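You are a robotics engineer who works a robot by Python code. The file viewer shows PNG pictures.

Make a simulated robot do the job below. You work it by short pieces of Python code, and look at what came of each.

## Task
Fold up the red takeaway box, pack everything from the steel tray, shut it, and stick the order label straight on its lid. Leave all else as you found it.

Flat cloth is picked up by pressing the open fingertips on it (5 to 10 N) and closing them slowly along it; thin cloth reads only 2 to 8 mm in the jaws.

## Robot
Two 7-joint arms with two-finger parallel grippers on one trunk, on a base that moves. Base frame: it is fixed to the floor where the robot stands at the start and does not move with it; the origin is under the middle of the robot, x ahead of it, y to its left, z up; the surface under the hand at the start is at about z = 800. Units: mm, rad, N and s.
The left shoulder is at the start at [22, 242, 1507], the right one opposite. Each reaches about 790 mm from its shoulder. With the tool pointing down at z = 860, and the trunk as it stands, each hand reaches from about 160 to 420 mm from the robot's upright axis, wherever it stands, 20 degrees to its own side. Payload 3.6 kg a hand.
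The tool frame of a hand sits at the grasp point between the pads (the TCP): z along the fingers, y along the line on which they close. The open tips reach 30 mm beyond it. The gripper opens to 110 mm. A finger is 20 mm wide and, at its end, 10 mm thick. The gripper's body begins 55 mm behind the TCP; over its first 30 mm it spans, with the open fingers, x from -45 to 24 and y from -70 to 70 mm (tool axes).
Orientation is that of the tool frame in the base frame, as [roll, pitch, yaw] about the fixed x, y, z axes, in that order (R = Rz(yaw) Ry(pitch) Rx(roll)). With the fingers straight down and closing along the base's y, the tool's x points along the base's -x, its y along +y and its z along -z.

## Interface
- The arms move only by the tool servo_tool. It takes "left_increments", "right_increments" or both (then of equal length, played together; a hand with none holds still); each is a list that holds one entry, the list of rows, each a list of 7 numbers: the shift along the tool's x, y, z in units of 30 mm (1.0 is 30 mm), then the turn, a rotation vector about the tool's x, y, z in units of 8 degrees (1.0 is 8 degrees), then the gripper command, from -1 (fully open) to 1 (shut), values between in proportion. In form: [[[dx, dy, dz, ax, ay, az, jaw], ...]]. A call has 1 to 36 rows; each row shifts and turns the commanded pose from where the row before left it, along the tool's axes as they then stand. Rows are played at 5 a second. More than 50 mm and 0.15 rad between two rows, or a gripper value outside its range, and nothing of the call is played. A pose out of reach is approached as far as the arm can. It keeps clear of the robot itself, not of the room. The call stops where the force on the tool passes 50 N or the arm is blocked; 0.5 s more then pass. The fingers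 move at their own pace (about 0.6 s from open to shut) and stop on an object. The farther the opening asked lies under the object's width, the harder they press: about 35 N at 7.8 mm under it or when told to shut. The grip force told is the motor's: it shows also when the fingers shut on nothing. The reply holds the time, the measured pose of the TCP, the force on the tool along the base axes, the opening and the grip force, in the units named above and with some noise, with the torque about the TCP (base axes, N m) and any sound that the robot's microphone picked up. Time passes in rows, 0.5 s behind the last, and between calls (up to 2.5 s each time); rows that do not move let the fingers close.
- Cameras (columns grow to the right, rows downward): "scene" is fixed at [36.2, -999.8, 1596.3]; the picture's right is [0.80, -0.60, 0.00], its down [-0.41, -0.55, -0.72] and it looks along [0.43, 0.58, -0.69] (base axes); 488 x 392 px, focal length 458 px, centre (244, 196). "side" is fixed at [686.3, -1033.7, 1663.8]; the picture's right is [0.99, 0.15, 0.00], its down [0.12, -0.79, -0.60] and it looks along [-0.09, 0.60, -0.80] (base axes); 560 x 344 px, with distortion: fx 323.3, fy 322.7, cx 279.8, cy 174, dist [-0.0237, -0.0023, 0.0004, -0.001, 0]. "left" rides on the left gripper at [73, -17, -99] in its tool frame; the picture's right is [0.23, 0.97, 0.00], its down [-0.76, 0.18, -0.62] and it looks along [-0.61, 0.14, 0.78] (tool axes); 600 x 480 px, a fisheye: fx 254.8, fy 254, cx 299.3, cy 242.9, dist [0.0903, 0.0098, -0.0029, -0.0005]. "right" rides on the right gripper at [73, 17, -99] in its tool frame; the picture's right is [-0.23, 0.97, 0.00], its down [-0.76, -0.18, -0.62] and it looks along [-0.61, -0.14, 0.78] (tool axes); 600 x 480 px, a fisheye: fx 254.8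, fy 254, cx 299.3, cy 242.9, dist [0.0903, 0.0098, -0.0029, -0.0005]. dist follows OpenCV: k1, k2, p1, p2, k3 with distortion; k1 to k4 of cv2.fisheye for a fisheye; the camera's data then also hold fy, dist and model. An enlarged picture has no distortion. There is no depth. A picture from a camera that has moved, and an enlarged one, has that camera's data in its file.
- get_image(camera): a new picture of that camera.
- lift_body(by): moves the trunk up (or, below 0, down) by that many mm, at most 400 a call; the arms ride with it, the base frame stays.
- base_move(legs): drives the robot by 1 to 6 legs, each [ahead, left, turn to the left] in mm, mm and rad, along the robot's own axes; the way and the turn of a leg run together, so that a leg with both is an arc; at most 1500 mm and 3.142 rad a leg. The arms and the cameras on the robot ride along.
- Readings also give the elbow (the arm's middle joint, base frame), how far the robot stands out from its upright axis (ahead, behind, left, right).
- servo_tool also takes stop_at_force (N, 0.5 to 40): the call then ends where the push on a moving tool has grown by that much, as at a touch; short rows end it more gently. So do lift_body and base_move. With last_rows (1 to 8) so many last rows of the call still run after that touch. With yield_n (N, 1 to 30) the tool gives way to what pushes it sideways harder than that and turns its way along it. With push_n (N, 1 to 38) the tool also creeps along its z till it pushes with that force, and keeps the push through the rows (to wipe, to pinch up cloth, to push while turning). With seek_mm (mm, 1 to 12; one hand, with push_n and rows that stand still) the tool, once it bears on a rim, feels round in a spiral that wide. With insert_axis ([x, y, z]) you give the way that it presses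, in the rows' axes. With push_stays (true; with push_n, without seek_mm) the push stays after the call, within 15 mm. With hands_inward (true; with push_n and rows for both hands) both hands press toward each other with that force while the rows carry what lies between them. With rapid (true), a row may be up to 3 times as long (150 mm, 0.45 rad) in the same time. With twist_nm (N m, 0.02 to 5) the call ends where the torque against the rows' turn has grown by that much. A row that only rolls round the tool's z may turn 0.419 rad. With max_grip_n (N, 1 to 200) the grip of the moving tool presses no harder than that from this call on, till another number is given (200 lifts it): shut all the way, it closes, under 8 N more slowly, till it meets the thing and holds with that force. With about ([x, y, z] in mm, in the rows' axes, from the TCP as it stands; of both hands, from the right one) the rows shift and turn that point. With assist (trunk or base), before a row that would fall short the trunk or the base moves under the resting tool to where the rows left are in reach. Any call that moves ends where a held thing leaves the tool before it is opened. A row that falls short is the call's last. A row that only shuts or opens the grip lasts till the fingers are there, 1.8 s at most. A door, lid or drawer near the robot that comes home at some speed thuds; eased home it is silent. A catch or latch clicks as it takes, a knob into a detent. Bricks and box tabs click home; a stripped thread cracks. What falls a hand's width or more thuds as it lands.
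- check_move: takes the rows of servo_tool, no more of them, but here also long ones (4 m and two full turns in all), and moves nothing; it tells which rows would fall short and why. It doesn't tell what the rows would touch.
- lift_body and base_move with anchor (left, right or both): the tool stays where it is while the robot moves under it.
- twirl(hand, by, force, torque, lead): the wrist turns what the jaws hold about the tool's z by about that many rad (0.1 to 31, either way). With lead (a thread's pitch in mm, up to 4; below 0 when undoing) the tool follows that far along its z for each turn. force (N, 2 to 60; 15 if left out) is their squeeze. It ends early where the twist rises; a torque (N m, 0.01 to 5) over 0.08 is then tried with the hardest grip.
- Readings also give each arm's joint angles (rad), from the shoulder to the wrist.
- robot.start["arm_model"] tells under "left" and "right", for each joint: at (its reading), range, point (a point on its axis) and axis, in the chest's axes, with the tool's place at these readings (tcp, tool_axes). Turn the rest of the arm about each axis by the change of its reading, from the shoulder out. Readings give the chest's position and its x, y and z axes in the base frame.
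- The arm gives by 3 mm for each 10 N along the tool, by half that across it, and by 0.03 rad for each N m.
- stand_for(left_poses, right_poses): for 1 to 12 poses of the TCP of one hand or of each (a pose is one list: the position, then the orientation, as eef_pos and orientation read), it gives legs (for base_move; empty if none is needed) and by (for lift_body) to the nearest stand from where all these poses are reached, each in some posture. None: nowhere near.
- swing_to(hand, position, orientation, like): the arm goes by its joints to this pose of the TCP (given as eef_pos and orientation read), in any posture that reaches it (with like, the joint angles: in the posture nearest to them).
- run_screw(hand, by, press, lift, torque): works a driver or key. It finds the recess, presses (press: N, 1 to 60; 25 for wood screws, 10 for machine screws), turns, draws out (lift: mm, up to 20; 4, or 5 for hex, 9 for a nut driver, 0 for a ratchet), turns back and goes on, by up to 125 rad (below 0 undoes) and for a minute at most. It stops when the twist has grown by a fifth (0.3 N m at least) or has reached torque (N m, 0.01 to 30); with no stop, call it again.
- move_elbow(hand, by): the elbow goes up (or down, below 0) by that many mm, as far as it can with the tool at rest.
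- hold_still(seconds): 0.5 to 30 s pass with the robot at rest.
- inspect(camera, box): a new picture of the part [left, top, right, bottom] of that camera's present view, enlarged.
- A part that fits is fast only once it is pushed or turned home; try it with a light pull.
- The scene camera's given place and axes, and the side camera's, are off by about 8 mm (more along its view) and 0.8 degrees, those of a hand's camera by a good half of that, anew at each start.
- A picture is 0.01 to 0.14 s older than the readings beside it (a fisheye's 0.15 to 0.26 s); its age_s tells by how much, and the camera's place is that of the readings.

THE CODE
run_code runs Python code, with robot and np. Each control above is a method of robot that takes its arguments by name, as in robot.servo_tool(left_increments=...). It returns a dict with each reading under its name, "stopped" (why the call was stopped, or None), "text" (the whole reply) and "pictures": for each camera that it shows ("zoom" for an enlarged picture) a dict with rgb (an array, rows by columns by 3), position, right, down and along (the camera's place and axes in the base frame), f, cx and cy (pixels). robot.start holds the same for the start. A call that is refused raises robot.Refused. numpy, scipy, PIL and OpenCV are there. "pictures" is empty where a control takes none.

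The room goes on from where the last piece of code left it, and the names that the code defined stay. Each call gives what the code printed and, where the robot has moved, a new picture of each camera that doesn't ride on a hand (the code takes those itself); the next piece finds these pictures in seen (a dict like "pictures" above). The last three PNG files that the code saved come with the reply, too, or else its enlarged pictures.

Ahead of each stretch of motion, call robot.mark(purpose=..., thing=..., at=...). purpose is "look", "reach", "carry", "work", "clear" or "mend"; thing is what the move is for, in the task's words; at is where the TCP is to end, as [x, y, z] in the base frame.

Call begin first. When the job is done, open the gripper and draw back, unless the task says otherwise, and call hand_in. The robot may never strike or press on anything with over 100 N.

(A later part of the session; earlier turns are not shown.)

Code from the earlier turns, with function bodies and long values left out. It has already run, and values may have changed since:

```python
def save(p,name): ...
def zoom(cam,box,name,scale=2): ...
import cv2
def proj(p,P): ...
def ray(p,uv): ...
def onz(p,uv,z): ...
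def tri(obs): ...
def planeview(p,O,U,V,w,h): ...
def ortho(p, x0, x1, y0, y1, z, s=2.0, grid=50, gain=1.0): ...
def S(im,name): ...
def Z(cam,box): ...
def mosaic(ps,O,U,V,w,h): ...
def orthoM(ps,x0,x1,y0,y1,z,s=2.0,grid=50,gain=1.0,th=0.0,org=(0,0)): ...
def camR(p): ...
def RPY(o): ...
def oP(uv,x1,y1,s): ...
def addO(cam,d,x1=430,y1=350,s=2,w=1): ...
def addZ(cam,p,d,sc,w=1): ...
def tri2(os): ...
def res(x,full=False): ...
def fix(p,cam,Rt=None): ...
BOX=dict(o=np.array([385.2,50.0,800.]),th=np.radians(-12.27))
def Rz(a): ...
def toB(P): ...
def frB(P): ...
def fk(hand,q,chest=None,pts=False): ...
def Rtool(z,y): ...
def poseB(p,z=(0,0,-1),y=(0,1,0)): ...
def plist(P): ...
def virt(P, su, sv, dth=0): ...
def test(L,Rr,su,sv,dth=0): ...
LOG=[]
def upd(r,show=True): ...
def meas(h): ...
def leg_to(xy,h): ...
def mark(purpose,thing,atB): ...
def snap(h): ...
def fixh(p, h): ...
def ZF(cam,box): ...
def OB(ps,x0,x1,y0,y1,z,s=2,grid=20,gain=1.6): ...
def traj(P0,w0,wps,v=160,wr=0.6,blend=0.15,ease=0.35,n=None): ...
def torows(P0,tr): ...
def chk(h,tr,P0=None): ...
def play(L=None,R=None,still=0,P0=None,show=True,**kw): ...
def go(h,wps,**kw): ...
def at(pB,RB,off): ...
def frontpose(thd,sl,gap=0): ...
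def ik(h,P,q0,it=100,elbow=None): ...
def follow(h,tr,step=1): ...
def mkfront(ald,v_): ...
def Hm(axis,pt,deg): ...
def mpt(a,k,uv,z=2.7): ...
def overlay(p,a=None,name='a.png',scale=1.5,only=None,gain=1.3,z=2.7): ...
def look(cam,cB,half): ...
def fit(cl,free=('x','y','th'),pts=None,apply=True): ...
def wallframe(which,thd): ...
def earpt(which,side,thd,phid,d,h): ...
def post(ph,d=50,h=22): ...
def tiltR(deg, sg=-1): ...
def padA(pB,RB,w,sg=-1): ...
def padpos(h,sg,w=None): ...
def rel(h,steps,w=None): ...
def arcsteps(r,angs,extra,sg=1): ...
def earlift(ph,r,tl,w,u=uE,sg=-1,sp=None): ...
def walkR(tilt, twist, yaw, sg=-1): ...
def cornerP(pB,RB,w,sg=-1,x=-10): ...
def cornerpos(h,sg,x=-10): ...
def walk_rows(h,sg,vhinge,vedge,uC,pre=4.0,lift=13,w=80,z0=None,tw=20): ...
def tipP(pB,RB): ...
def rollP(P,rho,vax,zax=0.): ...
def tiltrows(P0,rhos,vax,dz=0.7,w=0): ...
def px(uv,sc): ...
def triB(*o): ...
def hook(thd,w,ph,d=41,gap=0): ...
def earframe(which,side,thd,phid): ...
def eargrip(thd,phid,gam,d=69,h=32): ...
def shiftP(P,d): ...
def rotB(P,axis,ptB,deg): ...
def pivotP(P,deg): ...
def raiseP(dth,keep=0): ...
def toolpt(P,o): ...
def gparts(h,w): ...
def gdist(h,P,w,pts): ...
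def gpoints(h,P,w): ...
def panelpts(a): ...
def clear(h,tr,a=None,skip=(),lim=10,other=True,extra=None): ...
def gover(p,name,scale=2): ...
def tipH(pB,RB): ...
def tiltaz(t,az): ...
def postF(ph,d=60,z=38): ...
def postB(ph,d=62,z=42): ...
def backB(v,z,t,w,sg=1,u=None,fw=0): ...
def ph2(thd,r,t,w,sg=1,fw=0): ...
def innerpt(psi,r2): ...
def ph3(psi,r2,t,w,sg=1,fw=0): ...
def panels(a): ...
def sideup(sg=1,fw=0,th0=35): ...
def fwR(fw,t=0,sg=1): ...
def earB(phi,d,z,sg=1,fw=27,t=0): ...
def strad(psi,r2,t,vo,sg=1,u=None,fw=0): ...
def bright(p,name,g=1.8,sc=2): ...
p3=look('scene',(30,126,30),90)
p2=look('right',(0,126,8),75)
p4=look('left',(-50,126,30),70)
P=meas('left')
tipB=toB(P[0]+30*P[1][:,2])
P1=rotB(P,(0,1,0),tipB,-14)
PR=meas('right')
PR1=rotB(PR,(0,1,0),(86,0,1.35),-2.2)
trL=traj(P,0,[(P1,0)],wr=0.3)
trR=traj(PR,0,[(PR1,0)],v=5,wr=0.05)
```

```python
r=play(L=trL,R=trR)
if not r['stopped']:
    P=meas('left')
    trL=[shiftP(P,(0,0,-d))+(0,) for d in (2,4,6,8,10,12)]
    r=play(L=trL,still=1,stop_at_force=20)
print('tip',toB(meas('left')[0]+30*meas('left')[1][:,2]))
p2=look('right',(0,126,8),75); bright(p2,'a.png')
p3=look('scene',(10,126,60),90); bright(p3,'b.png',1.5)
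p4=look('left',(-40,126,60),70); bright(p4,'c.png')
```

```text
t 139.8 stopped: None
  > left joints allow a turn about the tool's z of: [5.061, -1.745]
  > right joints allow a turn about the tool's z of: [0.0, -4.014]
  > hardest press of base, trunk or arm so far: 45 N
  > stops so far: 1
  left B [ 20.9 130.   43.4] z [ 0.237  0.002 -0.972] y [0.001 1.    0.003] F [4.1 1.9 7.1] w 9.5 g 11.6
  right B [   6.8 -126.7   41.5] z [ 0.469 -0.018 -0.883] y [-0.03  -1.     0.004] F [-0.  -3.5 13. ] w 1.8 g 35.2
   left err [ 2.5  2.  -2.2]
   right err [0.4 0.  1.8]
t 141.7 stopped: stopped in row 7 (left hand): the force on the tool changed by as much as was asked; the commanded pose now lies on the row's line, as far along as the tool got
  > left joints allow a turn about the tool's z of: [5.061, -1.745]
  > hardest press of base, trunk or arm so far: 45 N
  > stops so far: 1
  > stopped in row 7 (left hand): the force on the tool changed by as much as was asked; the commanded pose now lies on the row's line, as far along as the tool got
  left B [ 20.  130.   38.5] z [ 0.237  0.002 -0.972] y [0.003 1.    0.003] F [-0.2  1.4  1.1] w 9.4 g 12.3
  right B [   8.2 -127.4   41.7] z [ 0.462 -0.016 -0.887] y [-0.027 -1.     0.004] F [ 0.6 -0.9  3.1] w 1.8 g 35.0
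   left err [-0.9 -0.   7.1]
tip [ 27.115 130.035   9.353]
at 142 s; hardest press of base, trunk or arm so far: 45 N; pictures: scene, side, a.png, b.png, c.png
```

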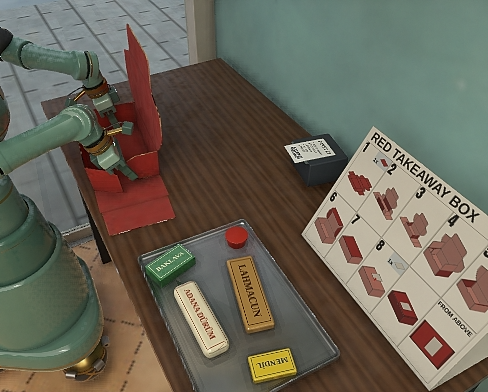

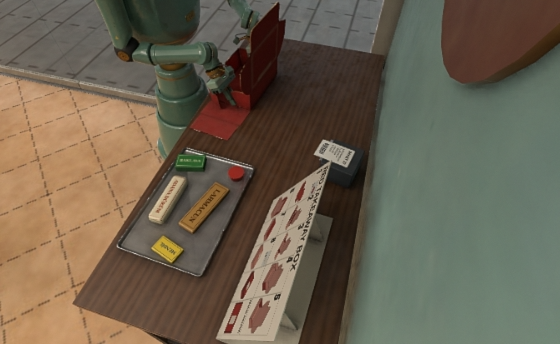

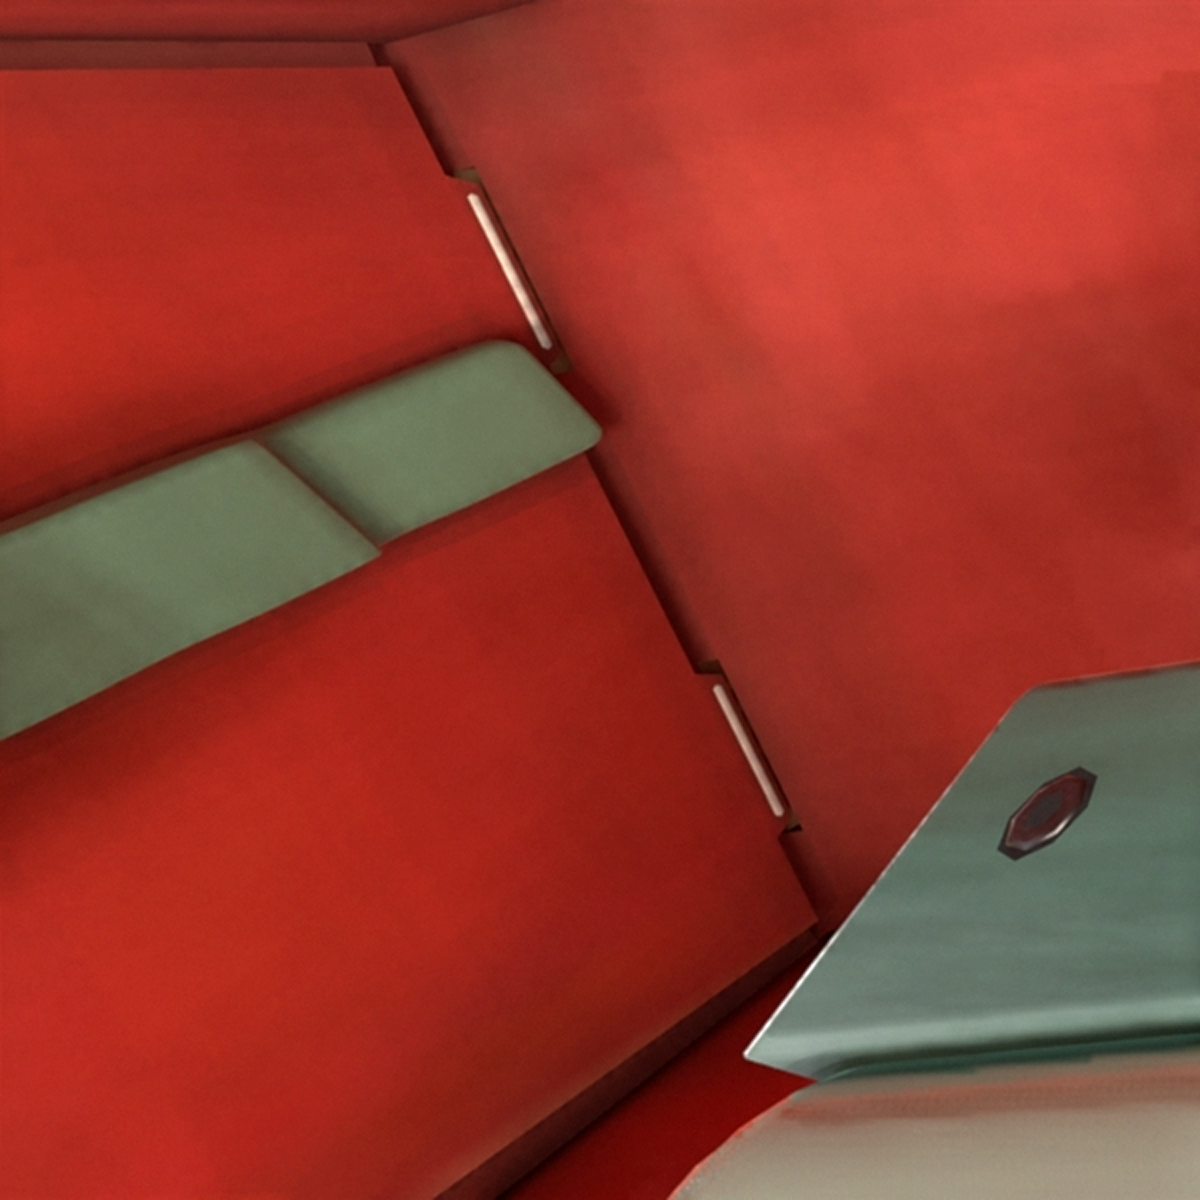

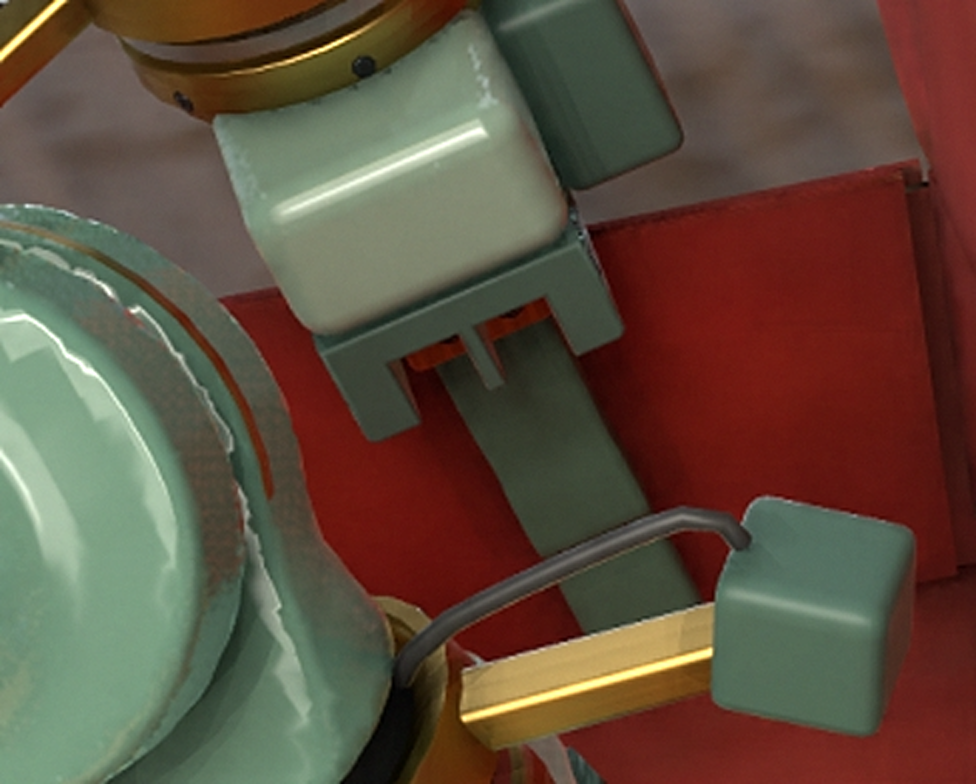

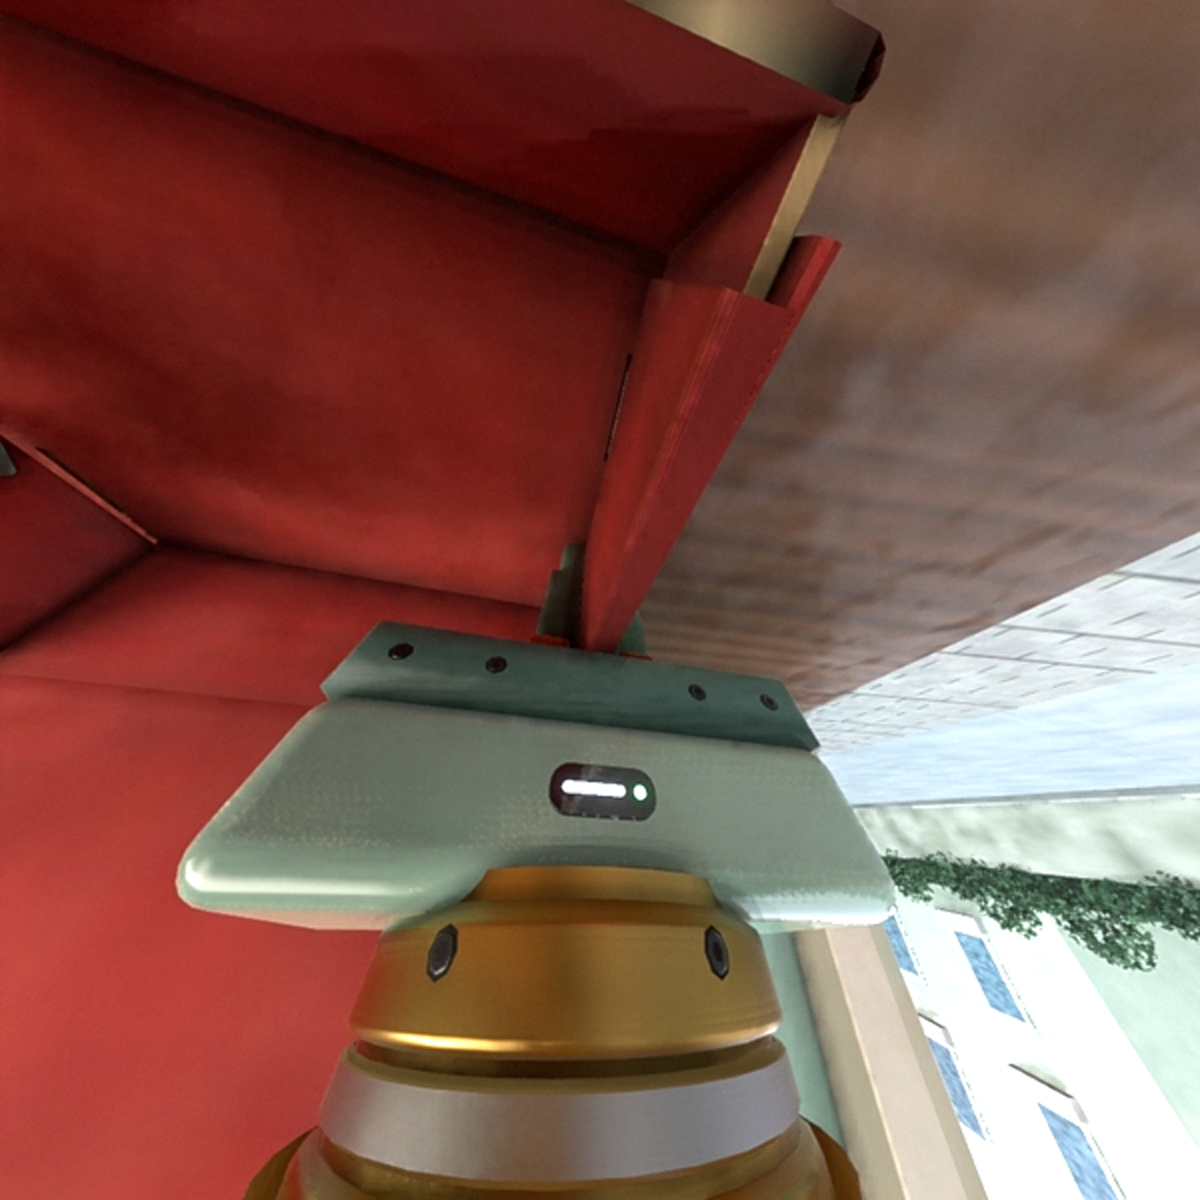

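```python
def onplane(p,sc,uv,ax,val):
    d=Rz(BOX['th']).T@ray(p,((uv[0]+.5)/sc-.5,(uv[1]+.5)/sc-.5)); o=toB(p['position'])
    return (o+d*(val-o[ax])/d[ax]).round(1)
print('cam',toB(p4['position']))
for n,uv,ax,val in [('rim inner',(728,290),0,-83.5),('rim outer',(790,308),0,-83.5),('outer top in',(800,237),0,-88),('outer top out',(838,243),0,-88),('outer top out v',(838,243),1,134.35),
    ('ear at hinge',(818,113),1,129),('ear under rim',(745,293),1,129),('front top in',(852,103),1,130.5),('front top out',(884,40),1,130.5),('iw bottom front',(653,279),0,-80.5),('iw bottom front v',(653,279),1,125.6),('corner',(665,255),2,2.7)]:
    print(n,onplane(p4,2,uv,ax,val))
for n,uv,ax,val in [('iw bottom back',(393,67),1,125.6),('iw bottom front',(817,922),1,125.6),('tab',(447,174),1,125.6),('stripe',(471,197),1,125.6),('slot',(480,168),2,2.7),('slot2',(801,828),2,2.7),('floor corner',(387,42),2,2.7)]:
    print(n,onplane(p2,2,uv,ax,val))
print([l[:20] for l in LOG if l and ('click' in l or 'sound' in l or 'heard' in l)])
p5=look('right',(46,126,4),28); bright(p5,'a.png',1.8)
p6=look('left',(-46,126,4),28); bright(p6,'b.png',2.2)
p7=look('scene',(70,128,80),35); bright(p7,'c.png',1.5)
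```

```text
cam [-82.067 117.311 123.896]
rim inner [-83.5 -68.9 847.2]
rim outer [ -83.5  314.4 -346.9]
outer top in [-88.  139.1  63.9]
outer top out [-88.  141.7  69.3]
outer top out v [-86.2 134.4  85.8]
ear at hinge [-90.8 129.   84.2]
ear under rim [-82.2 129.   84.8]
front top in [-91.3 130.5  85.6]
front top out [-93.1 130.5  86.2]
iw bottom front [-80.5 122.7  56.1]
iw bottom front v [-79.6 125.6  19. ]
corner [-84.  128.5   2.7]
iw bottom back [ 83.2 125.6   8.2]
iw bottom front [-76.6 125.6   8.3]
tab [ 65.7 125.6   8.1]
stripe [ 61.6 125.6   6.9]
slot [ 66.6 128.7   2.7]
slot2 [-60.8 129.4   2.7]
floor corner [ 89.1 134.5   2.7]
[]
at 142 s; hardest press of base, trunk or arm so far: 45 N; pictures: a.png, b.png, c.png
```

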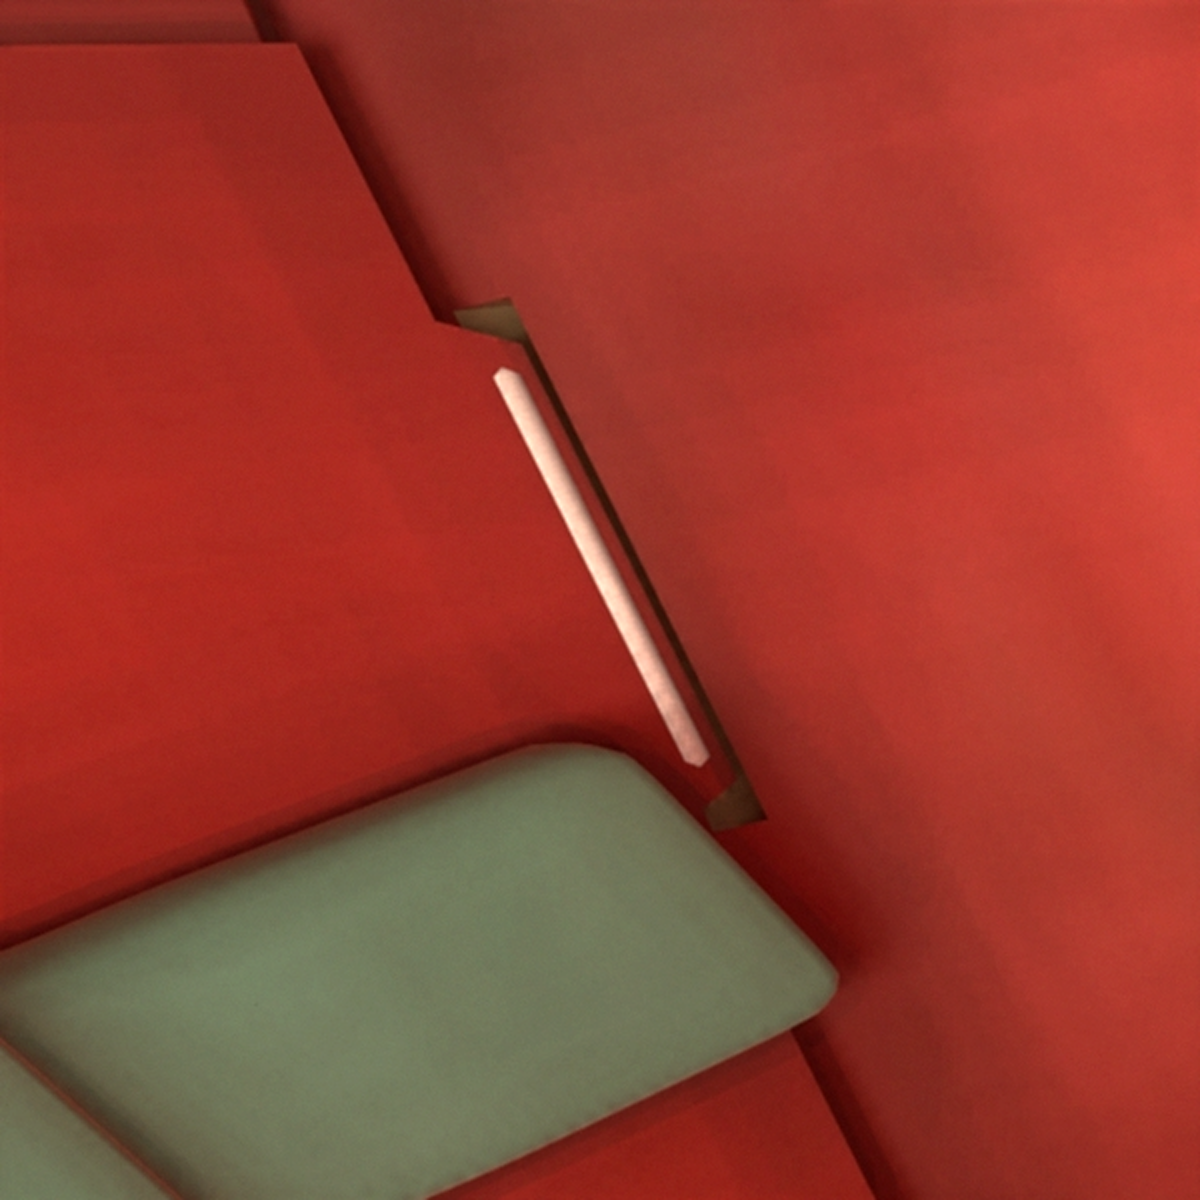

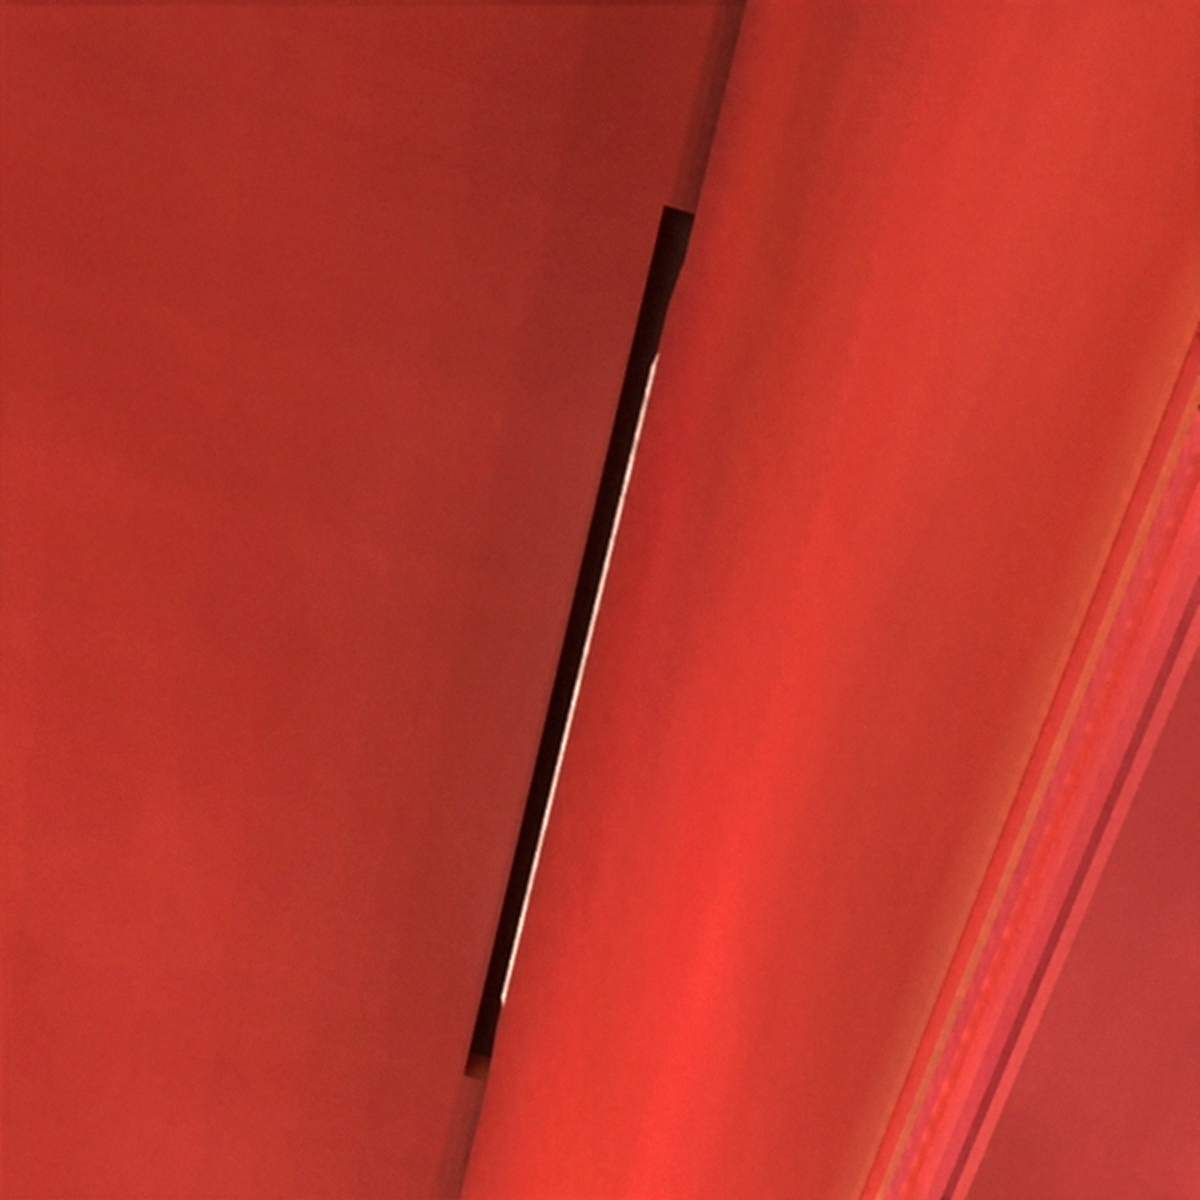

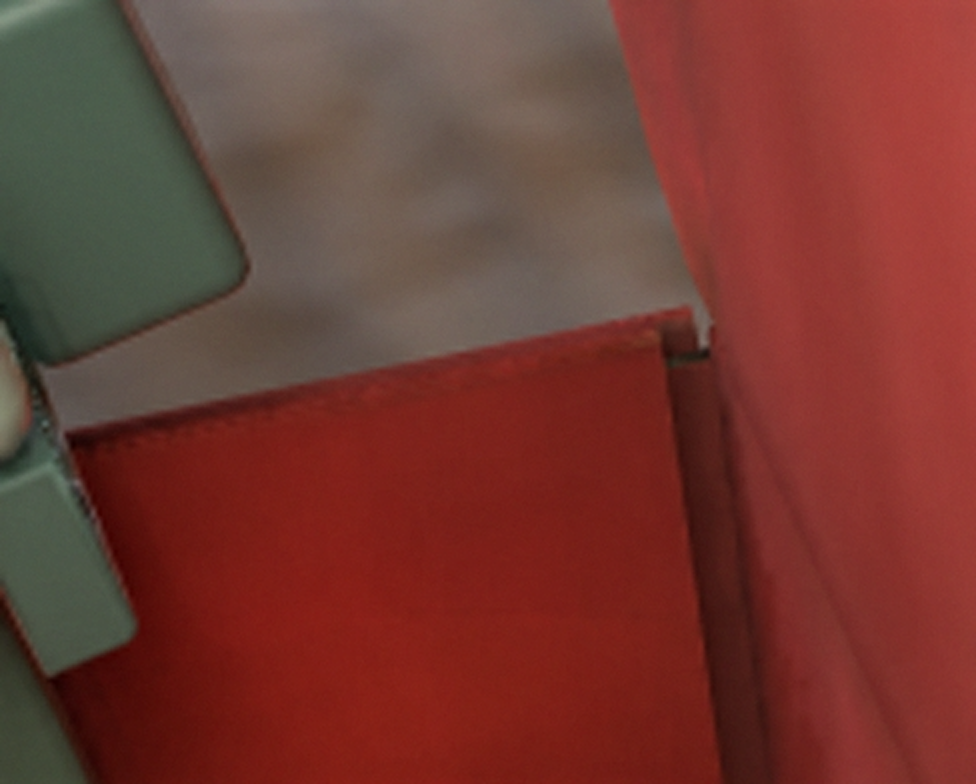

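```python
p5=look('right',(-85,128,84),22); bright(p5,'a.png',1.6)
p6=look('right',(85,128,84),22); bright(p6,'b.png',1.8)
p7=look('right',(-19,124,86),30); bright(p7,'c.png',1.6)
print(toB(p5['position']))
```

```text
[  29.097 -146.389  156.085]
at 142 s; hardest press of base, trunk or arm so far: 45 N; pictures: a.png, b.png, c.png
```

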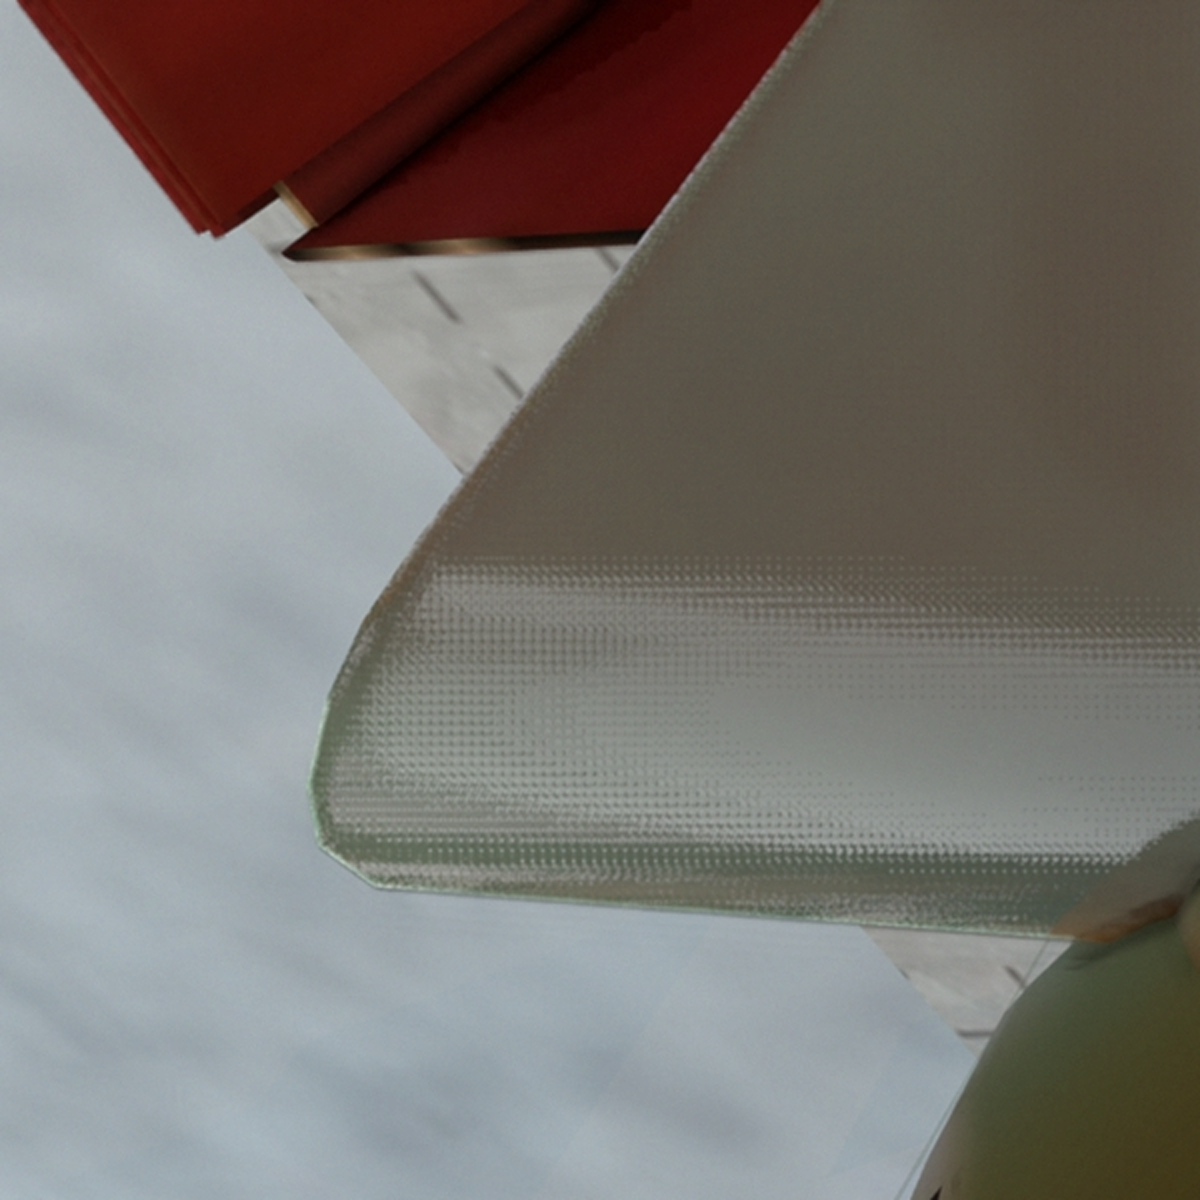

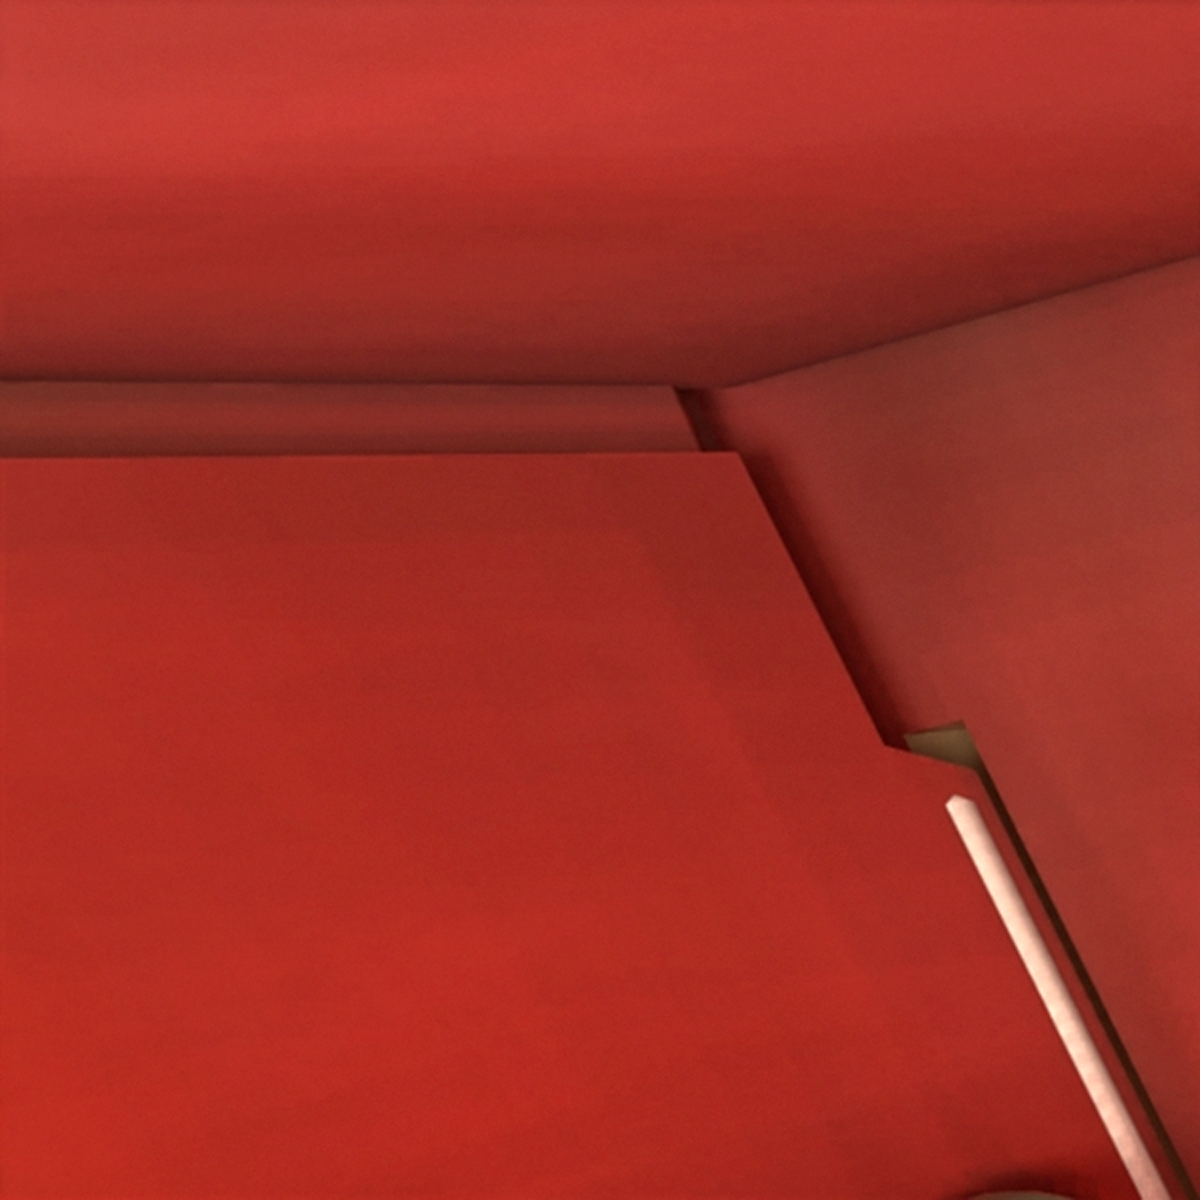

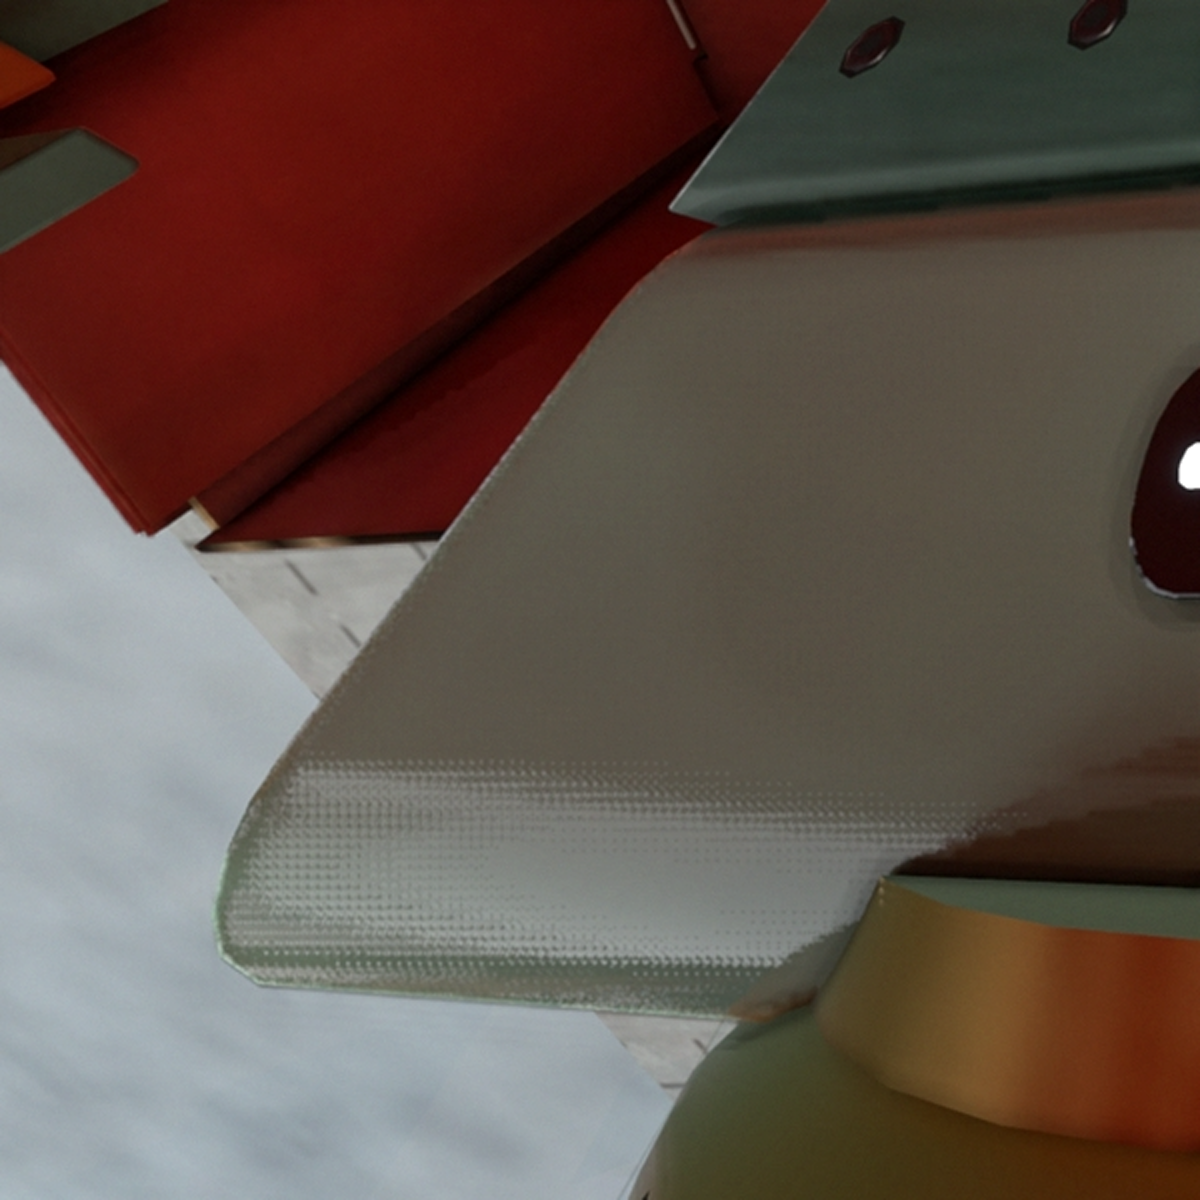

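```python
def Zb(cam,box):
    return ZF(cam,box)
pr=snap('right'); pl=snap('left')
uv=proj(pr,frB((-85,128,86))); print(uv)
uv2=proj(pl,frB((-85,128,86))); print(uv2)
q1=ZF('right',[max(0,uv[0]-20),uv[1]-25,max(0,uv[0]-20)+50,uv[1]+25]); bright(q1,'a.png',1.7)
q2=ZF('left',[uv2[0]-50,max(0,uv2[1]-50),uv2[0]+50,max(0,uv2[1]-50)+100]); bright(q2,'b.png',1.5)
print('rim inner',triB((p5,2,(203,233)),(p4,2,(737,291))))
print('iw top',triB((p5,2,(217,237)),(p4,2,(724,289))))
print('ear',triB((p5,2,(318,222)),(p4,2,(818,113))))
print('front top',triB((p5,2,(284,252)),(p4,2,(852,103))))
```

```text
[ 20.78  421.409]
[405.771   2.065]
rim inner (array([-81.3, 127.6,  88.5]), array([0.9, 0.9]))
iw top (array([-81.7, 126.3,  88.6]), array([0.4, 0.4]))
ear (array([-90. , 129.8,  83.2]), array([1.2, 1.2]))
front top (array([-90.6, 131. ,  85.2]), array([0.8, 0.8]))
at 142 s; hardest press of base, trunk or arm so far: 45 N; pictures: a.png, b.png
```

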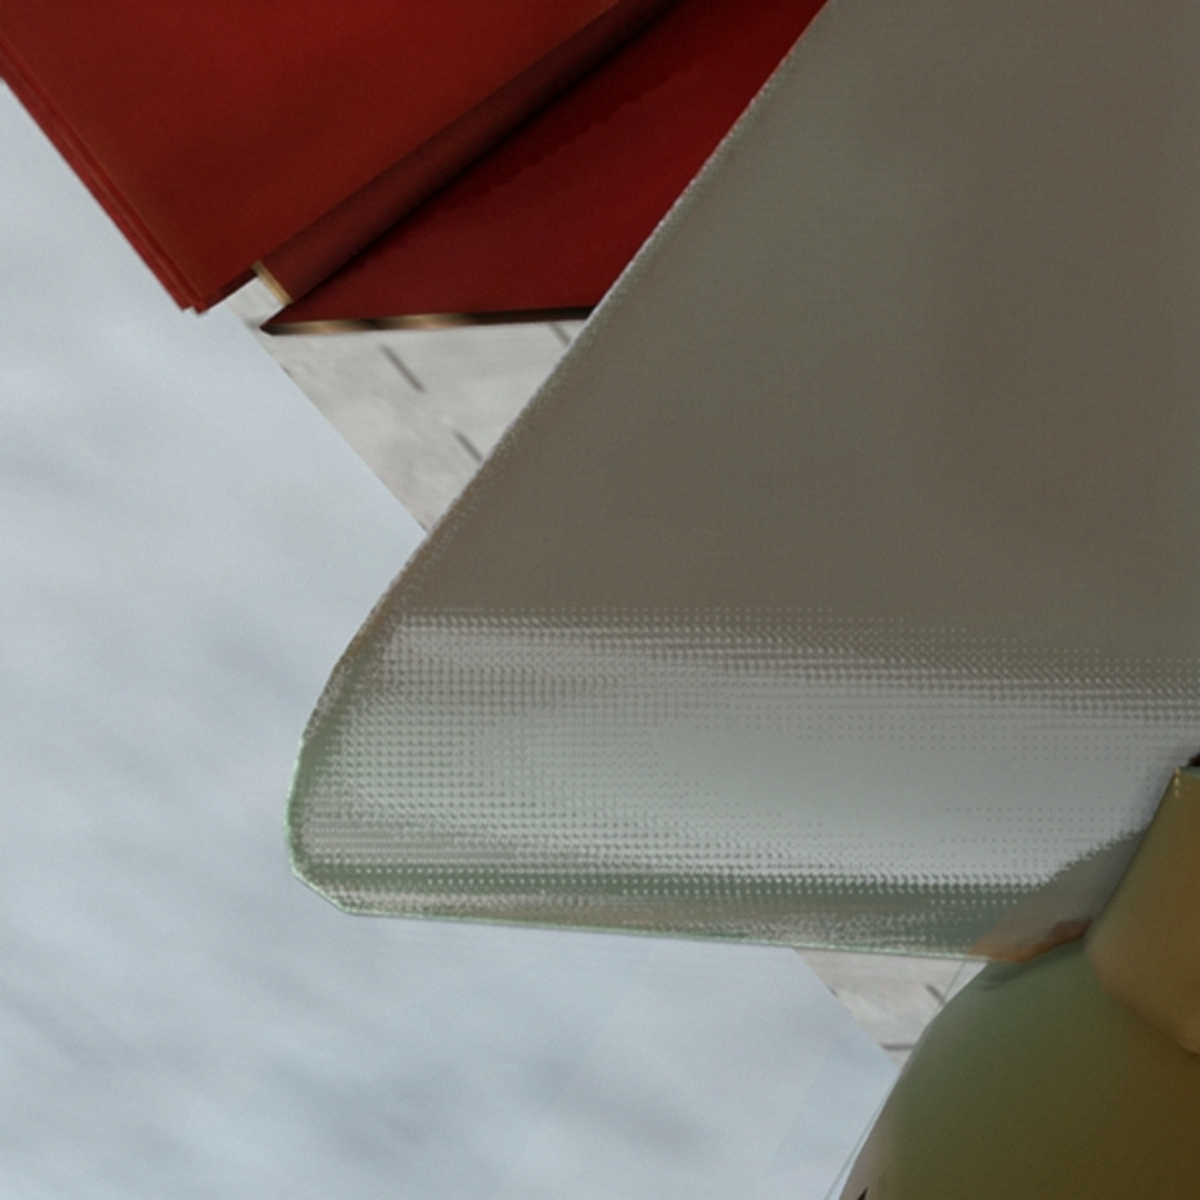

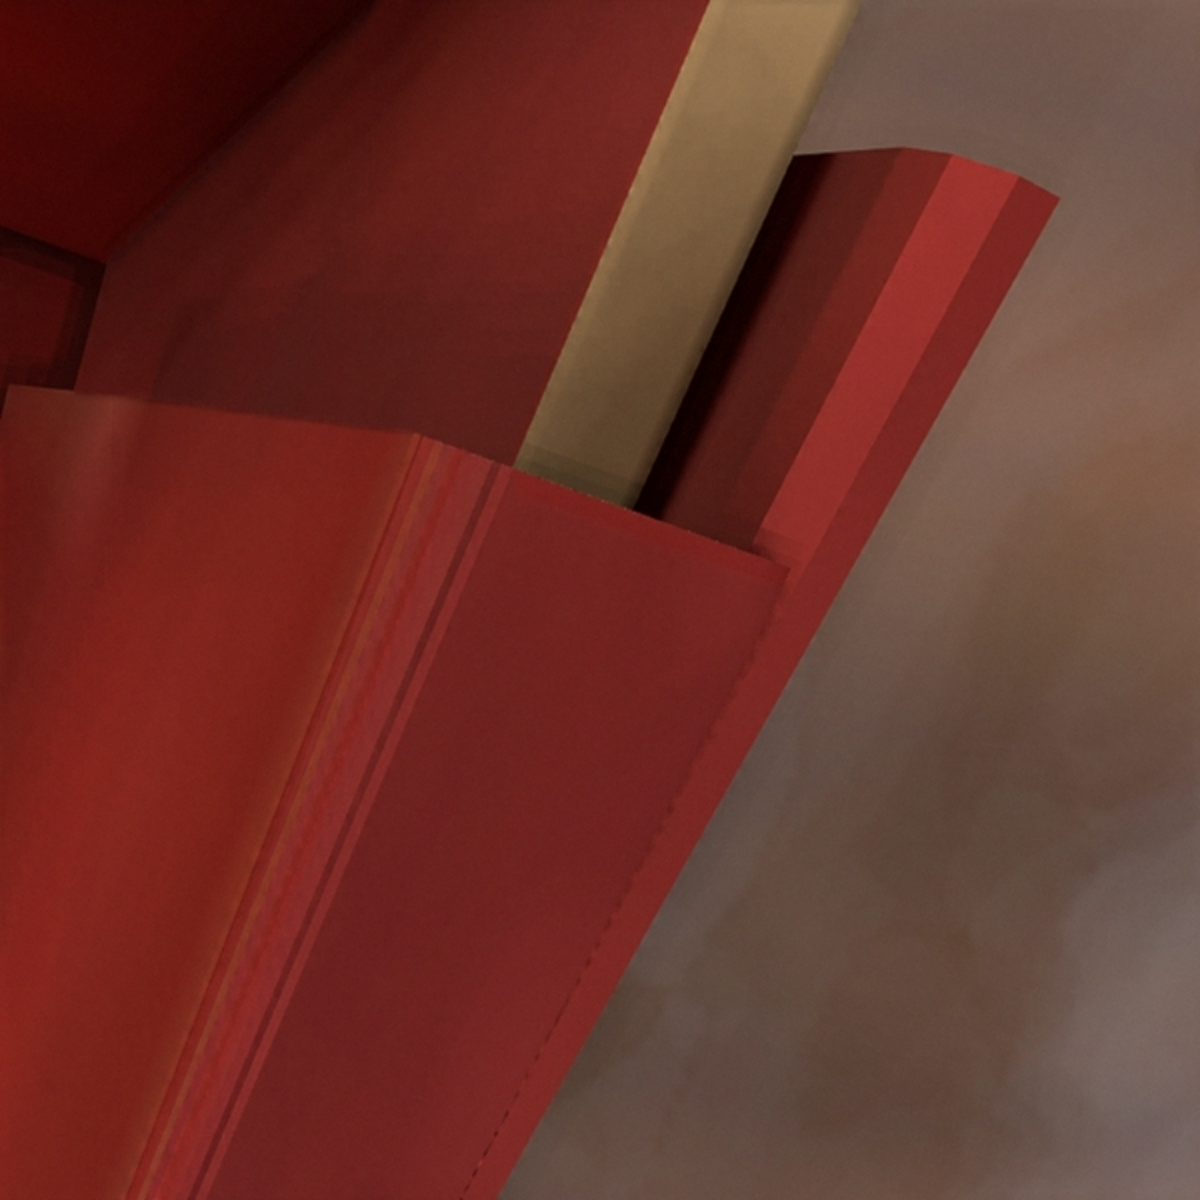

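```python
mark('work','left inner wall of the box',(20,130,36))
P=meas('left')
trL=[P+(0,)]+[shiftP(P,(0,0,-d))+(0,) for d in np.arange(2,21,2)]
r=play(L=trL,still=1,stop_at_force=33,max_grip_n=6)
print(r['text'])
print('tip',toB(meas('left')[0]+30*meas('left')[1][:,2]))
p5=look('right',(46,126,4),28); bright(p5,'a.png',1.8)
p6=look('left',(-46,126,4),28); bright(p6,'b.png',2.2)
```

```text
t 144.3 stopped: stopped in row 10 (left hand): the force on the tool changed by as much as was asked; the commanded pose now lies on the row's line, as far along as the tool got
  > left joints allow a turn about the tool's z of: [5.061, -1.745]
  > heard: click, click
  > hardest press of base, trunk or arm so far: 45 N
  > stops so far: 1
  > stopped in row 10 (left hand): the force on the tool changed by as much as was asked; the commanded pose now lies on the row's line, as far along as the tool got
  left B [ 20.  130.8  37.4] z [ 0.232 -0.003 -0.973] y [ 0.003  1.    -0.003] F [1.3 0.6 8.2] w 9.6 g 6.4
  right B [   7.7 -127.6   40.8] z [ 0.458 -0.014 -0.889] y [-0.028 -1.     0.001] F [-0.4 -2.1  2.6] w 1.8 g 35.1
   left err [-0.   0.8 18.9]
time: 144.3
left_eef_pos: [444.4, 174.6, 837.4]
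left_orientation: [-3.139, 0.234, 2.881]
left_ft_force: [1.4, 0.2, 8.2]
left_wrist_torque: [0.04, 0.37, -0.03]
left_grip_width: 9.6
left_finger_force: 6.4
left_joint angles: [0.403, 0.258, -0.883, 1.597, 0.806, -1.759, 1.353]
left_elbow: [253.4, 432.1, 1035.4]
right_eef_pos: [366.6, -72.1, 840.8]
right_orientation: [3.14, -0.476, -0.285]
right_ft_force: [-0.9, -1.9, 2.6]
right_wrist_torque: [0.04, 0.1, -0.01]
right_grip_width: 1.8
right_finger_force: 35.1
right_joint angles: [-0.127, -0.017, -0.237, 1.866, 2.513, 1.468, -0.113]
right_elbow: [-8.9, -52.8, 1004.2]
left joints allow a turn about the tool's z of: [5.061, -1.745]
trunk travel left (down, up): [-432.0, 331.0]
robot x, y, heading: [28.8, 173.4, -0.213]
stands out: [435.0, 291.0, 373.0, 296.0]
chest position: [50.9, 169.4, 1318.1]
chest axes: [[0.9761, -0.2101, -0.0555], [0.2105, 0.9776, 0.0001], [0.0542, -0.0118, 0.9985]]
heard: click, click
hardest press of base, trunk or arm so far: 45 N
stops so far: 1
stopped in row 10 (left hand): the force on the tool changed by as much as was asked; the commanded pose now lies on the row's line, as far along as the tool got
tip [ 26.958 130.712   8.218]
at 144 s; hardest press of base, trunk or arm so far: 45 N; pictures: scene, side, a.png, b.png
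```

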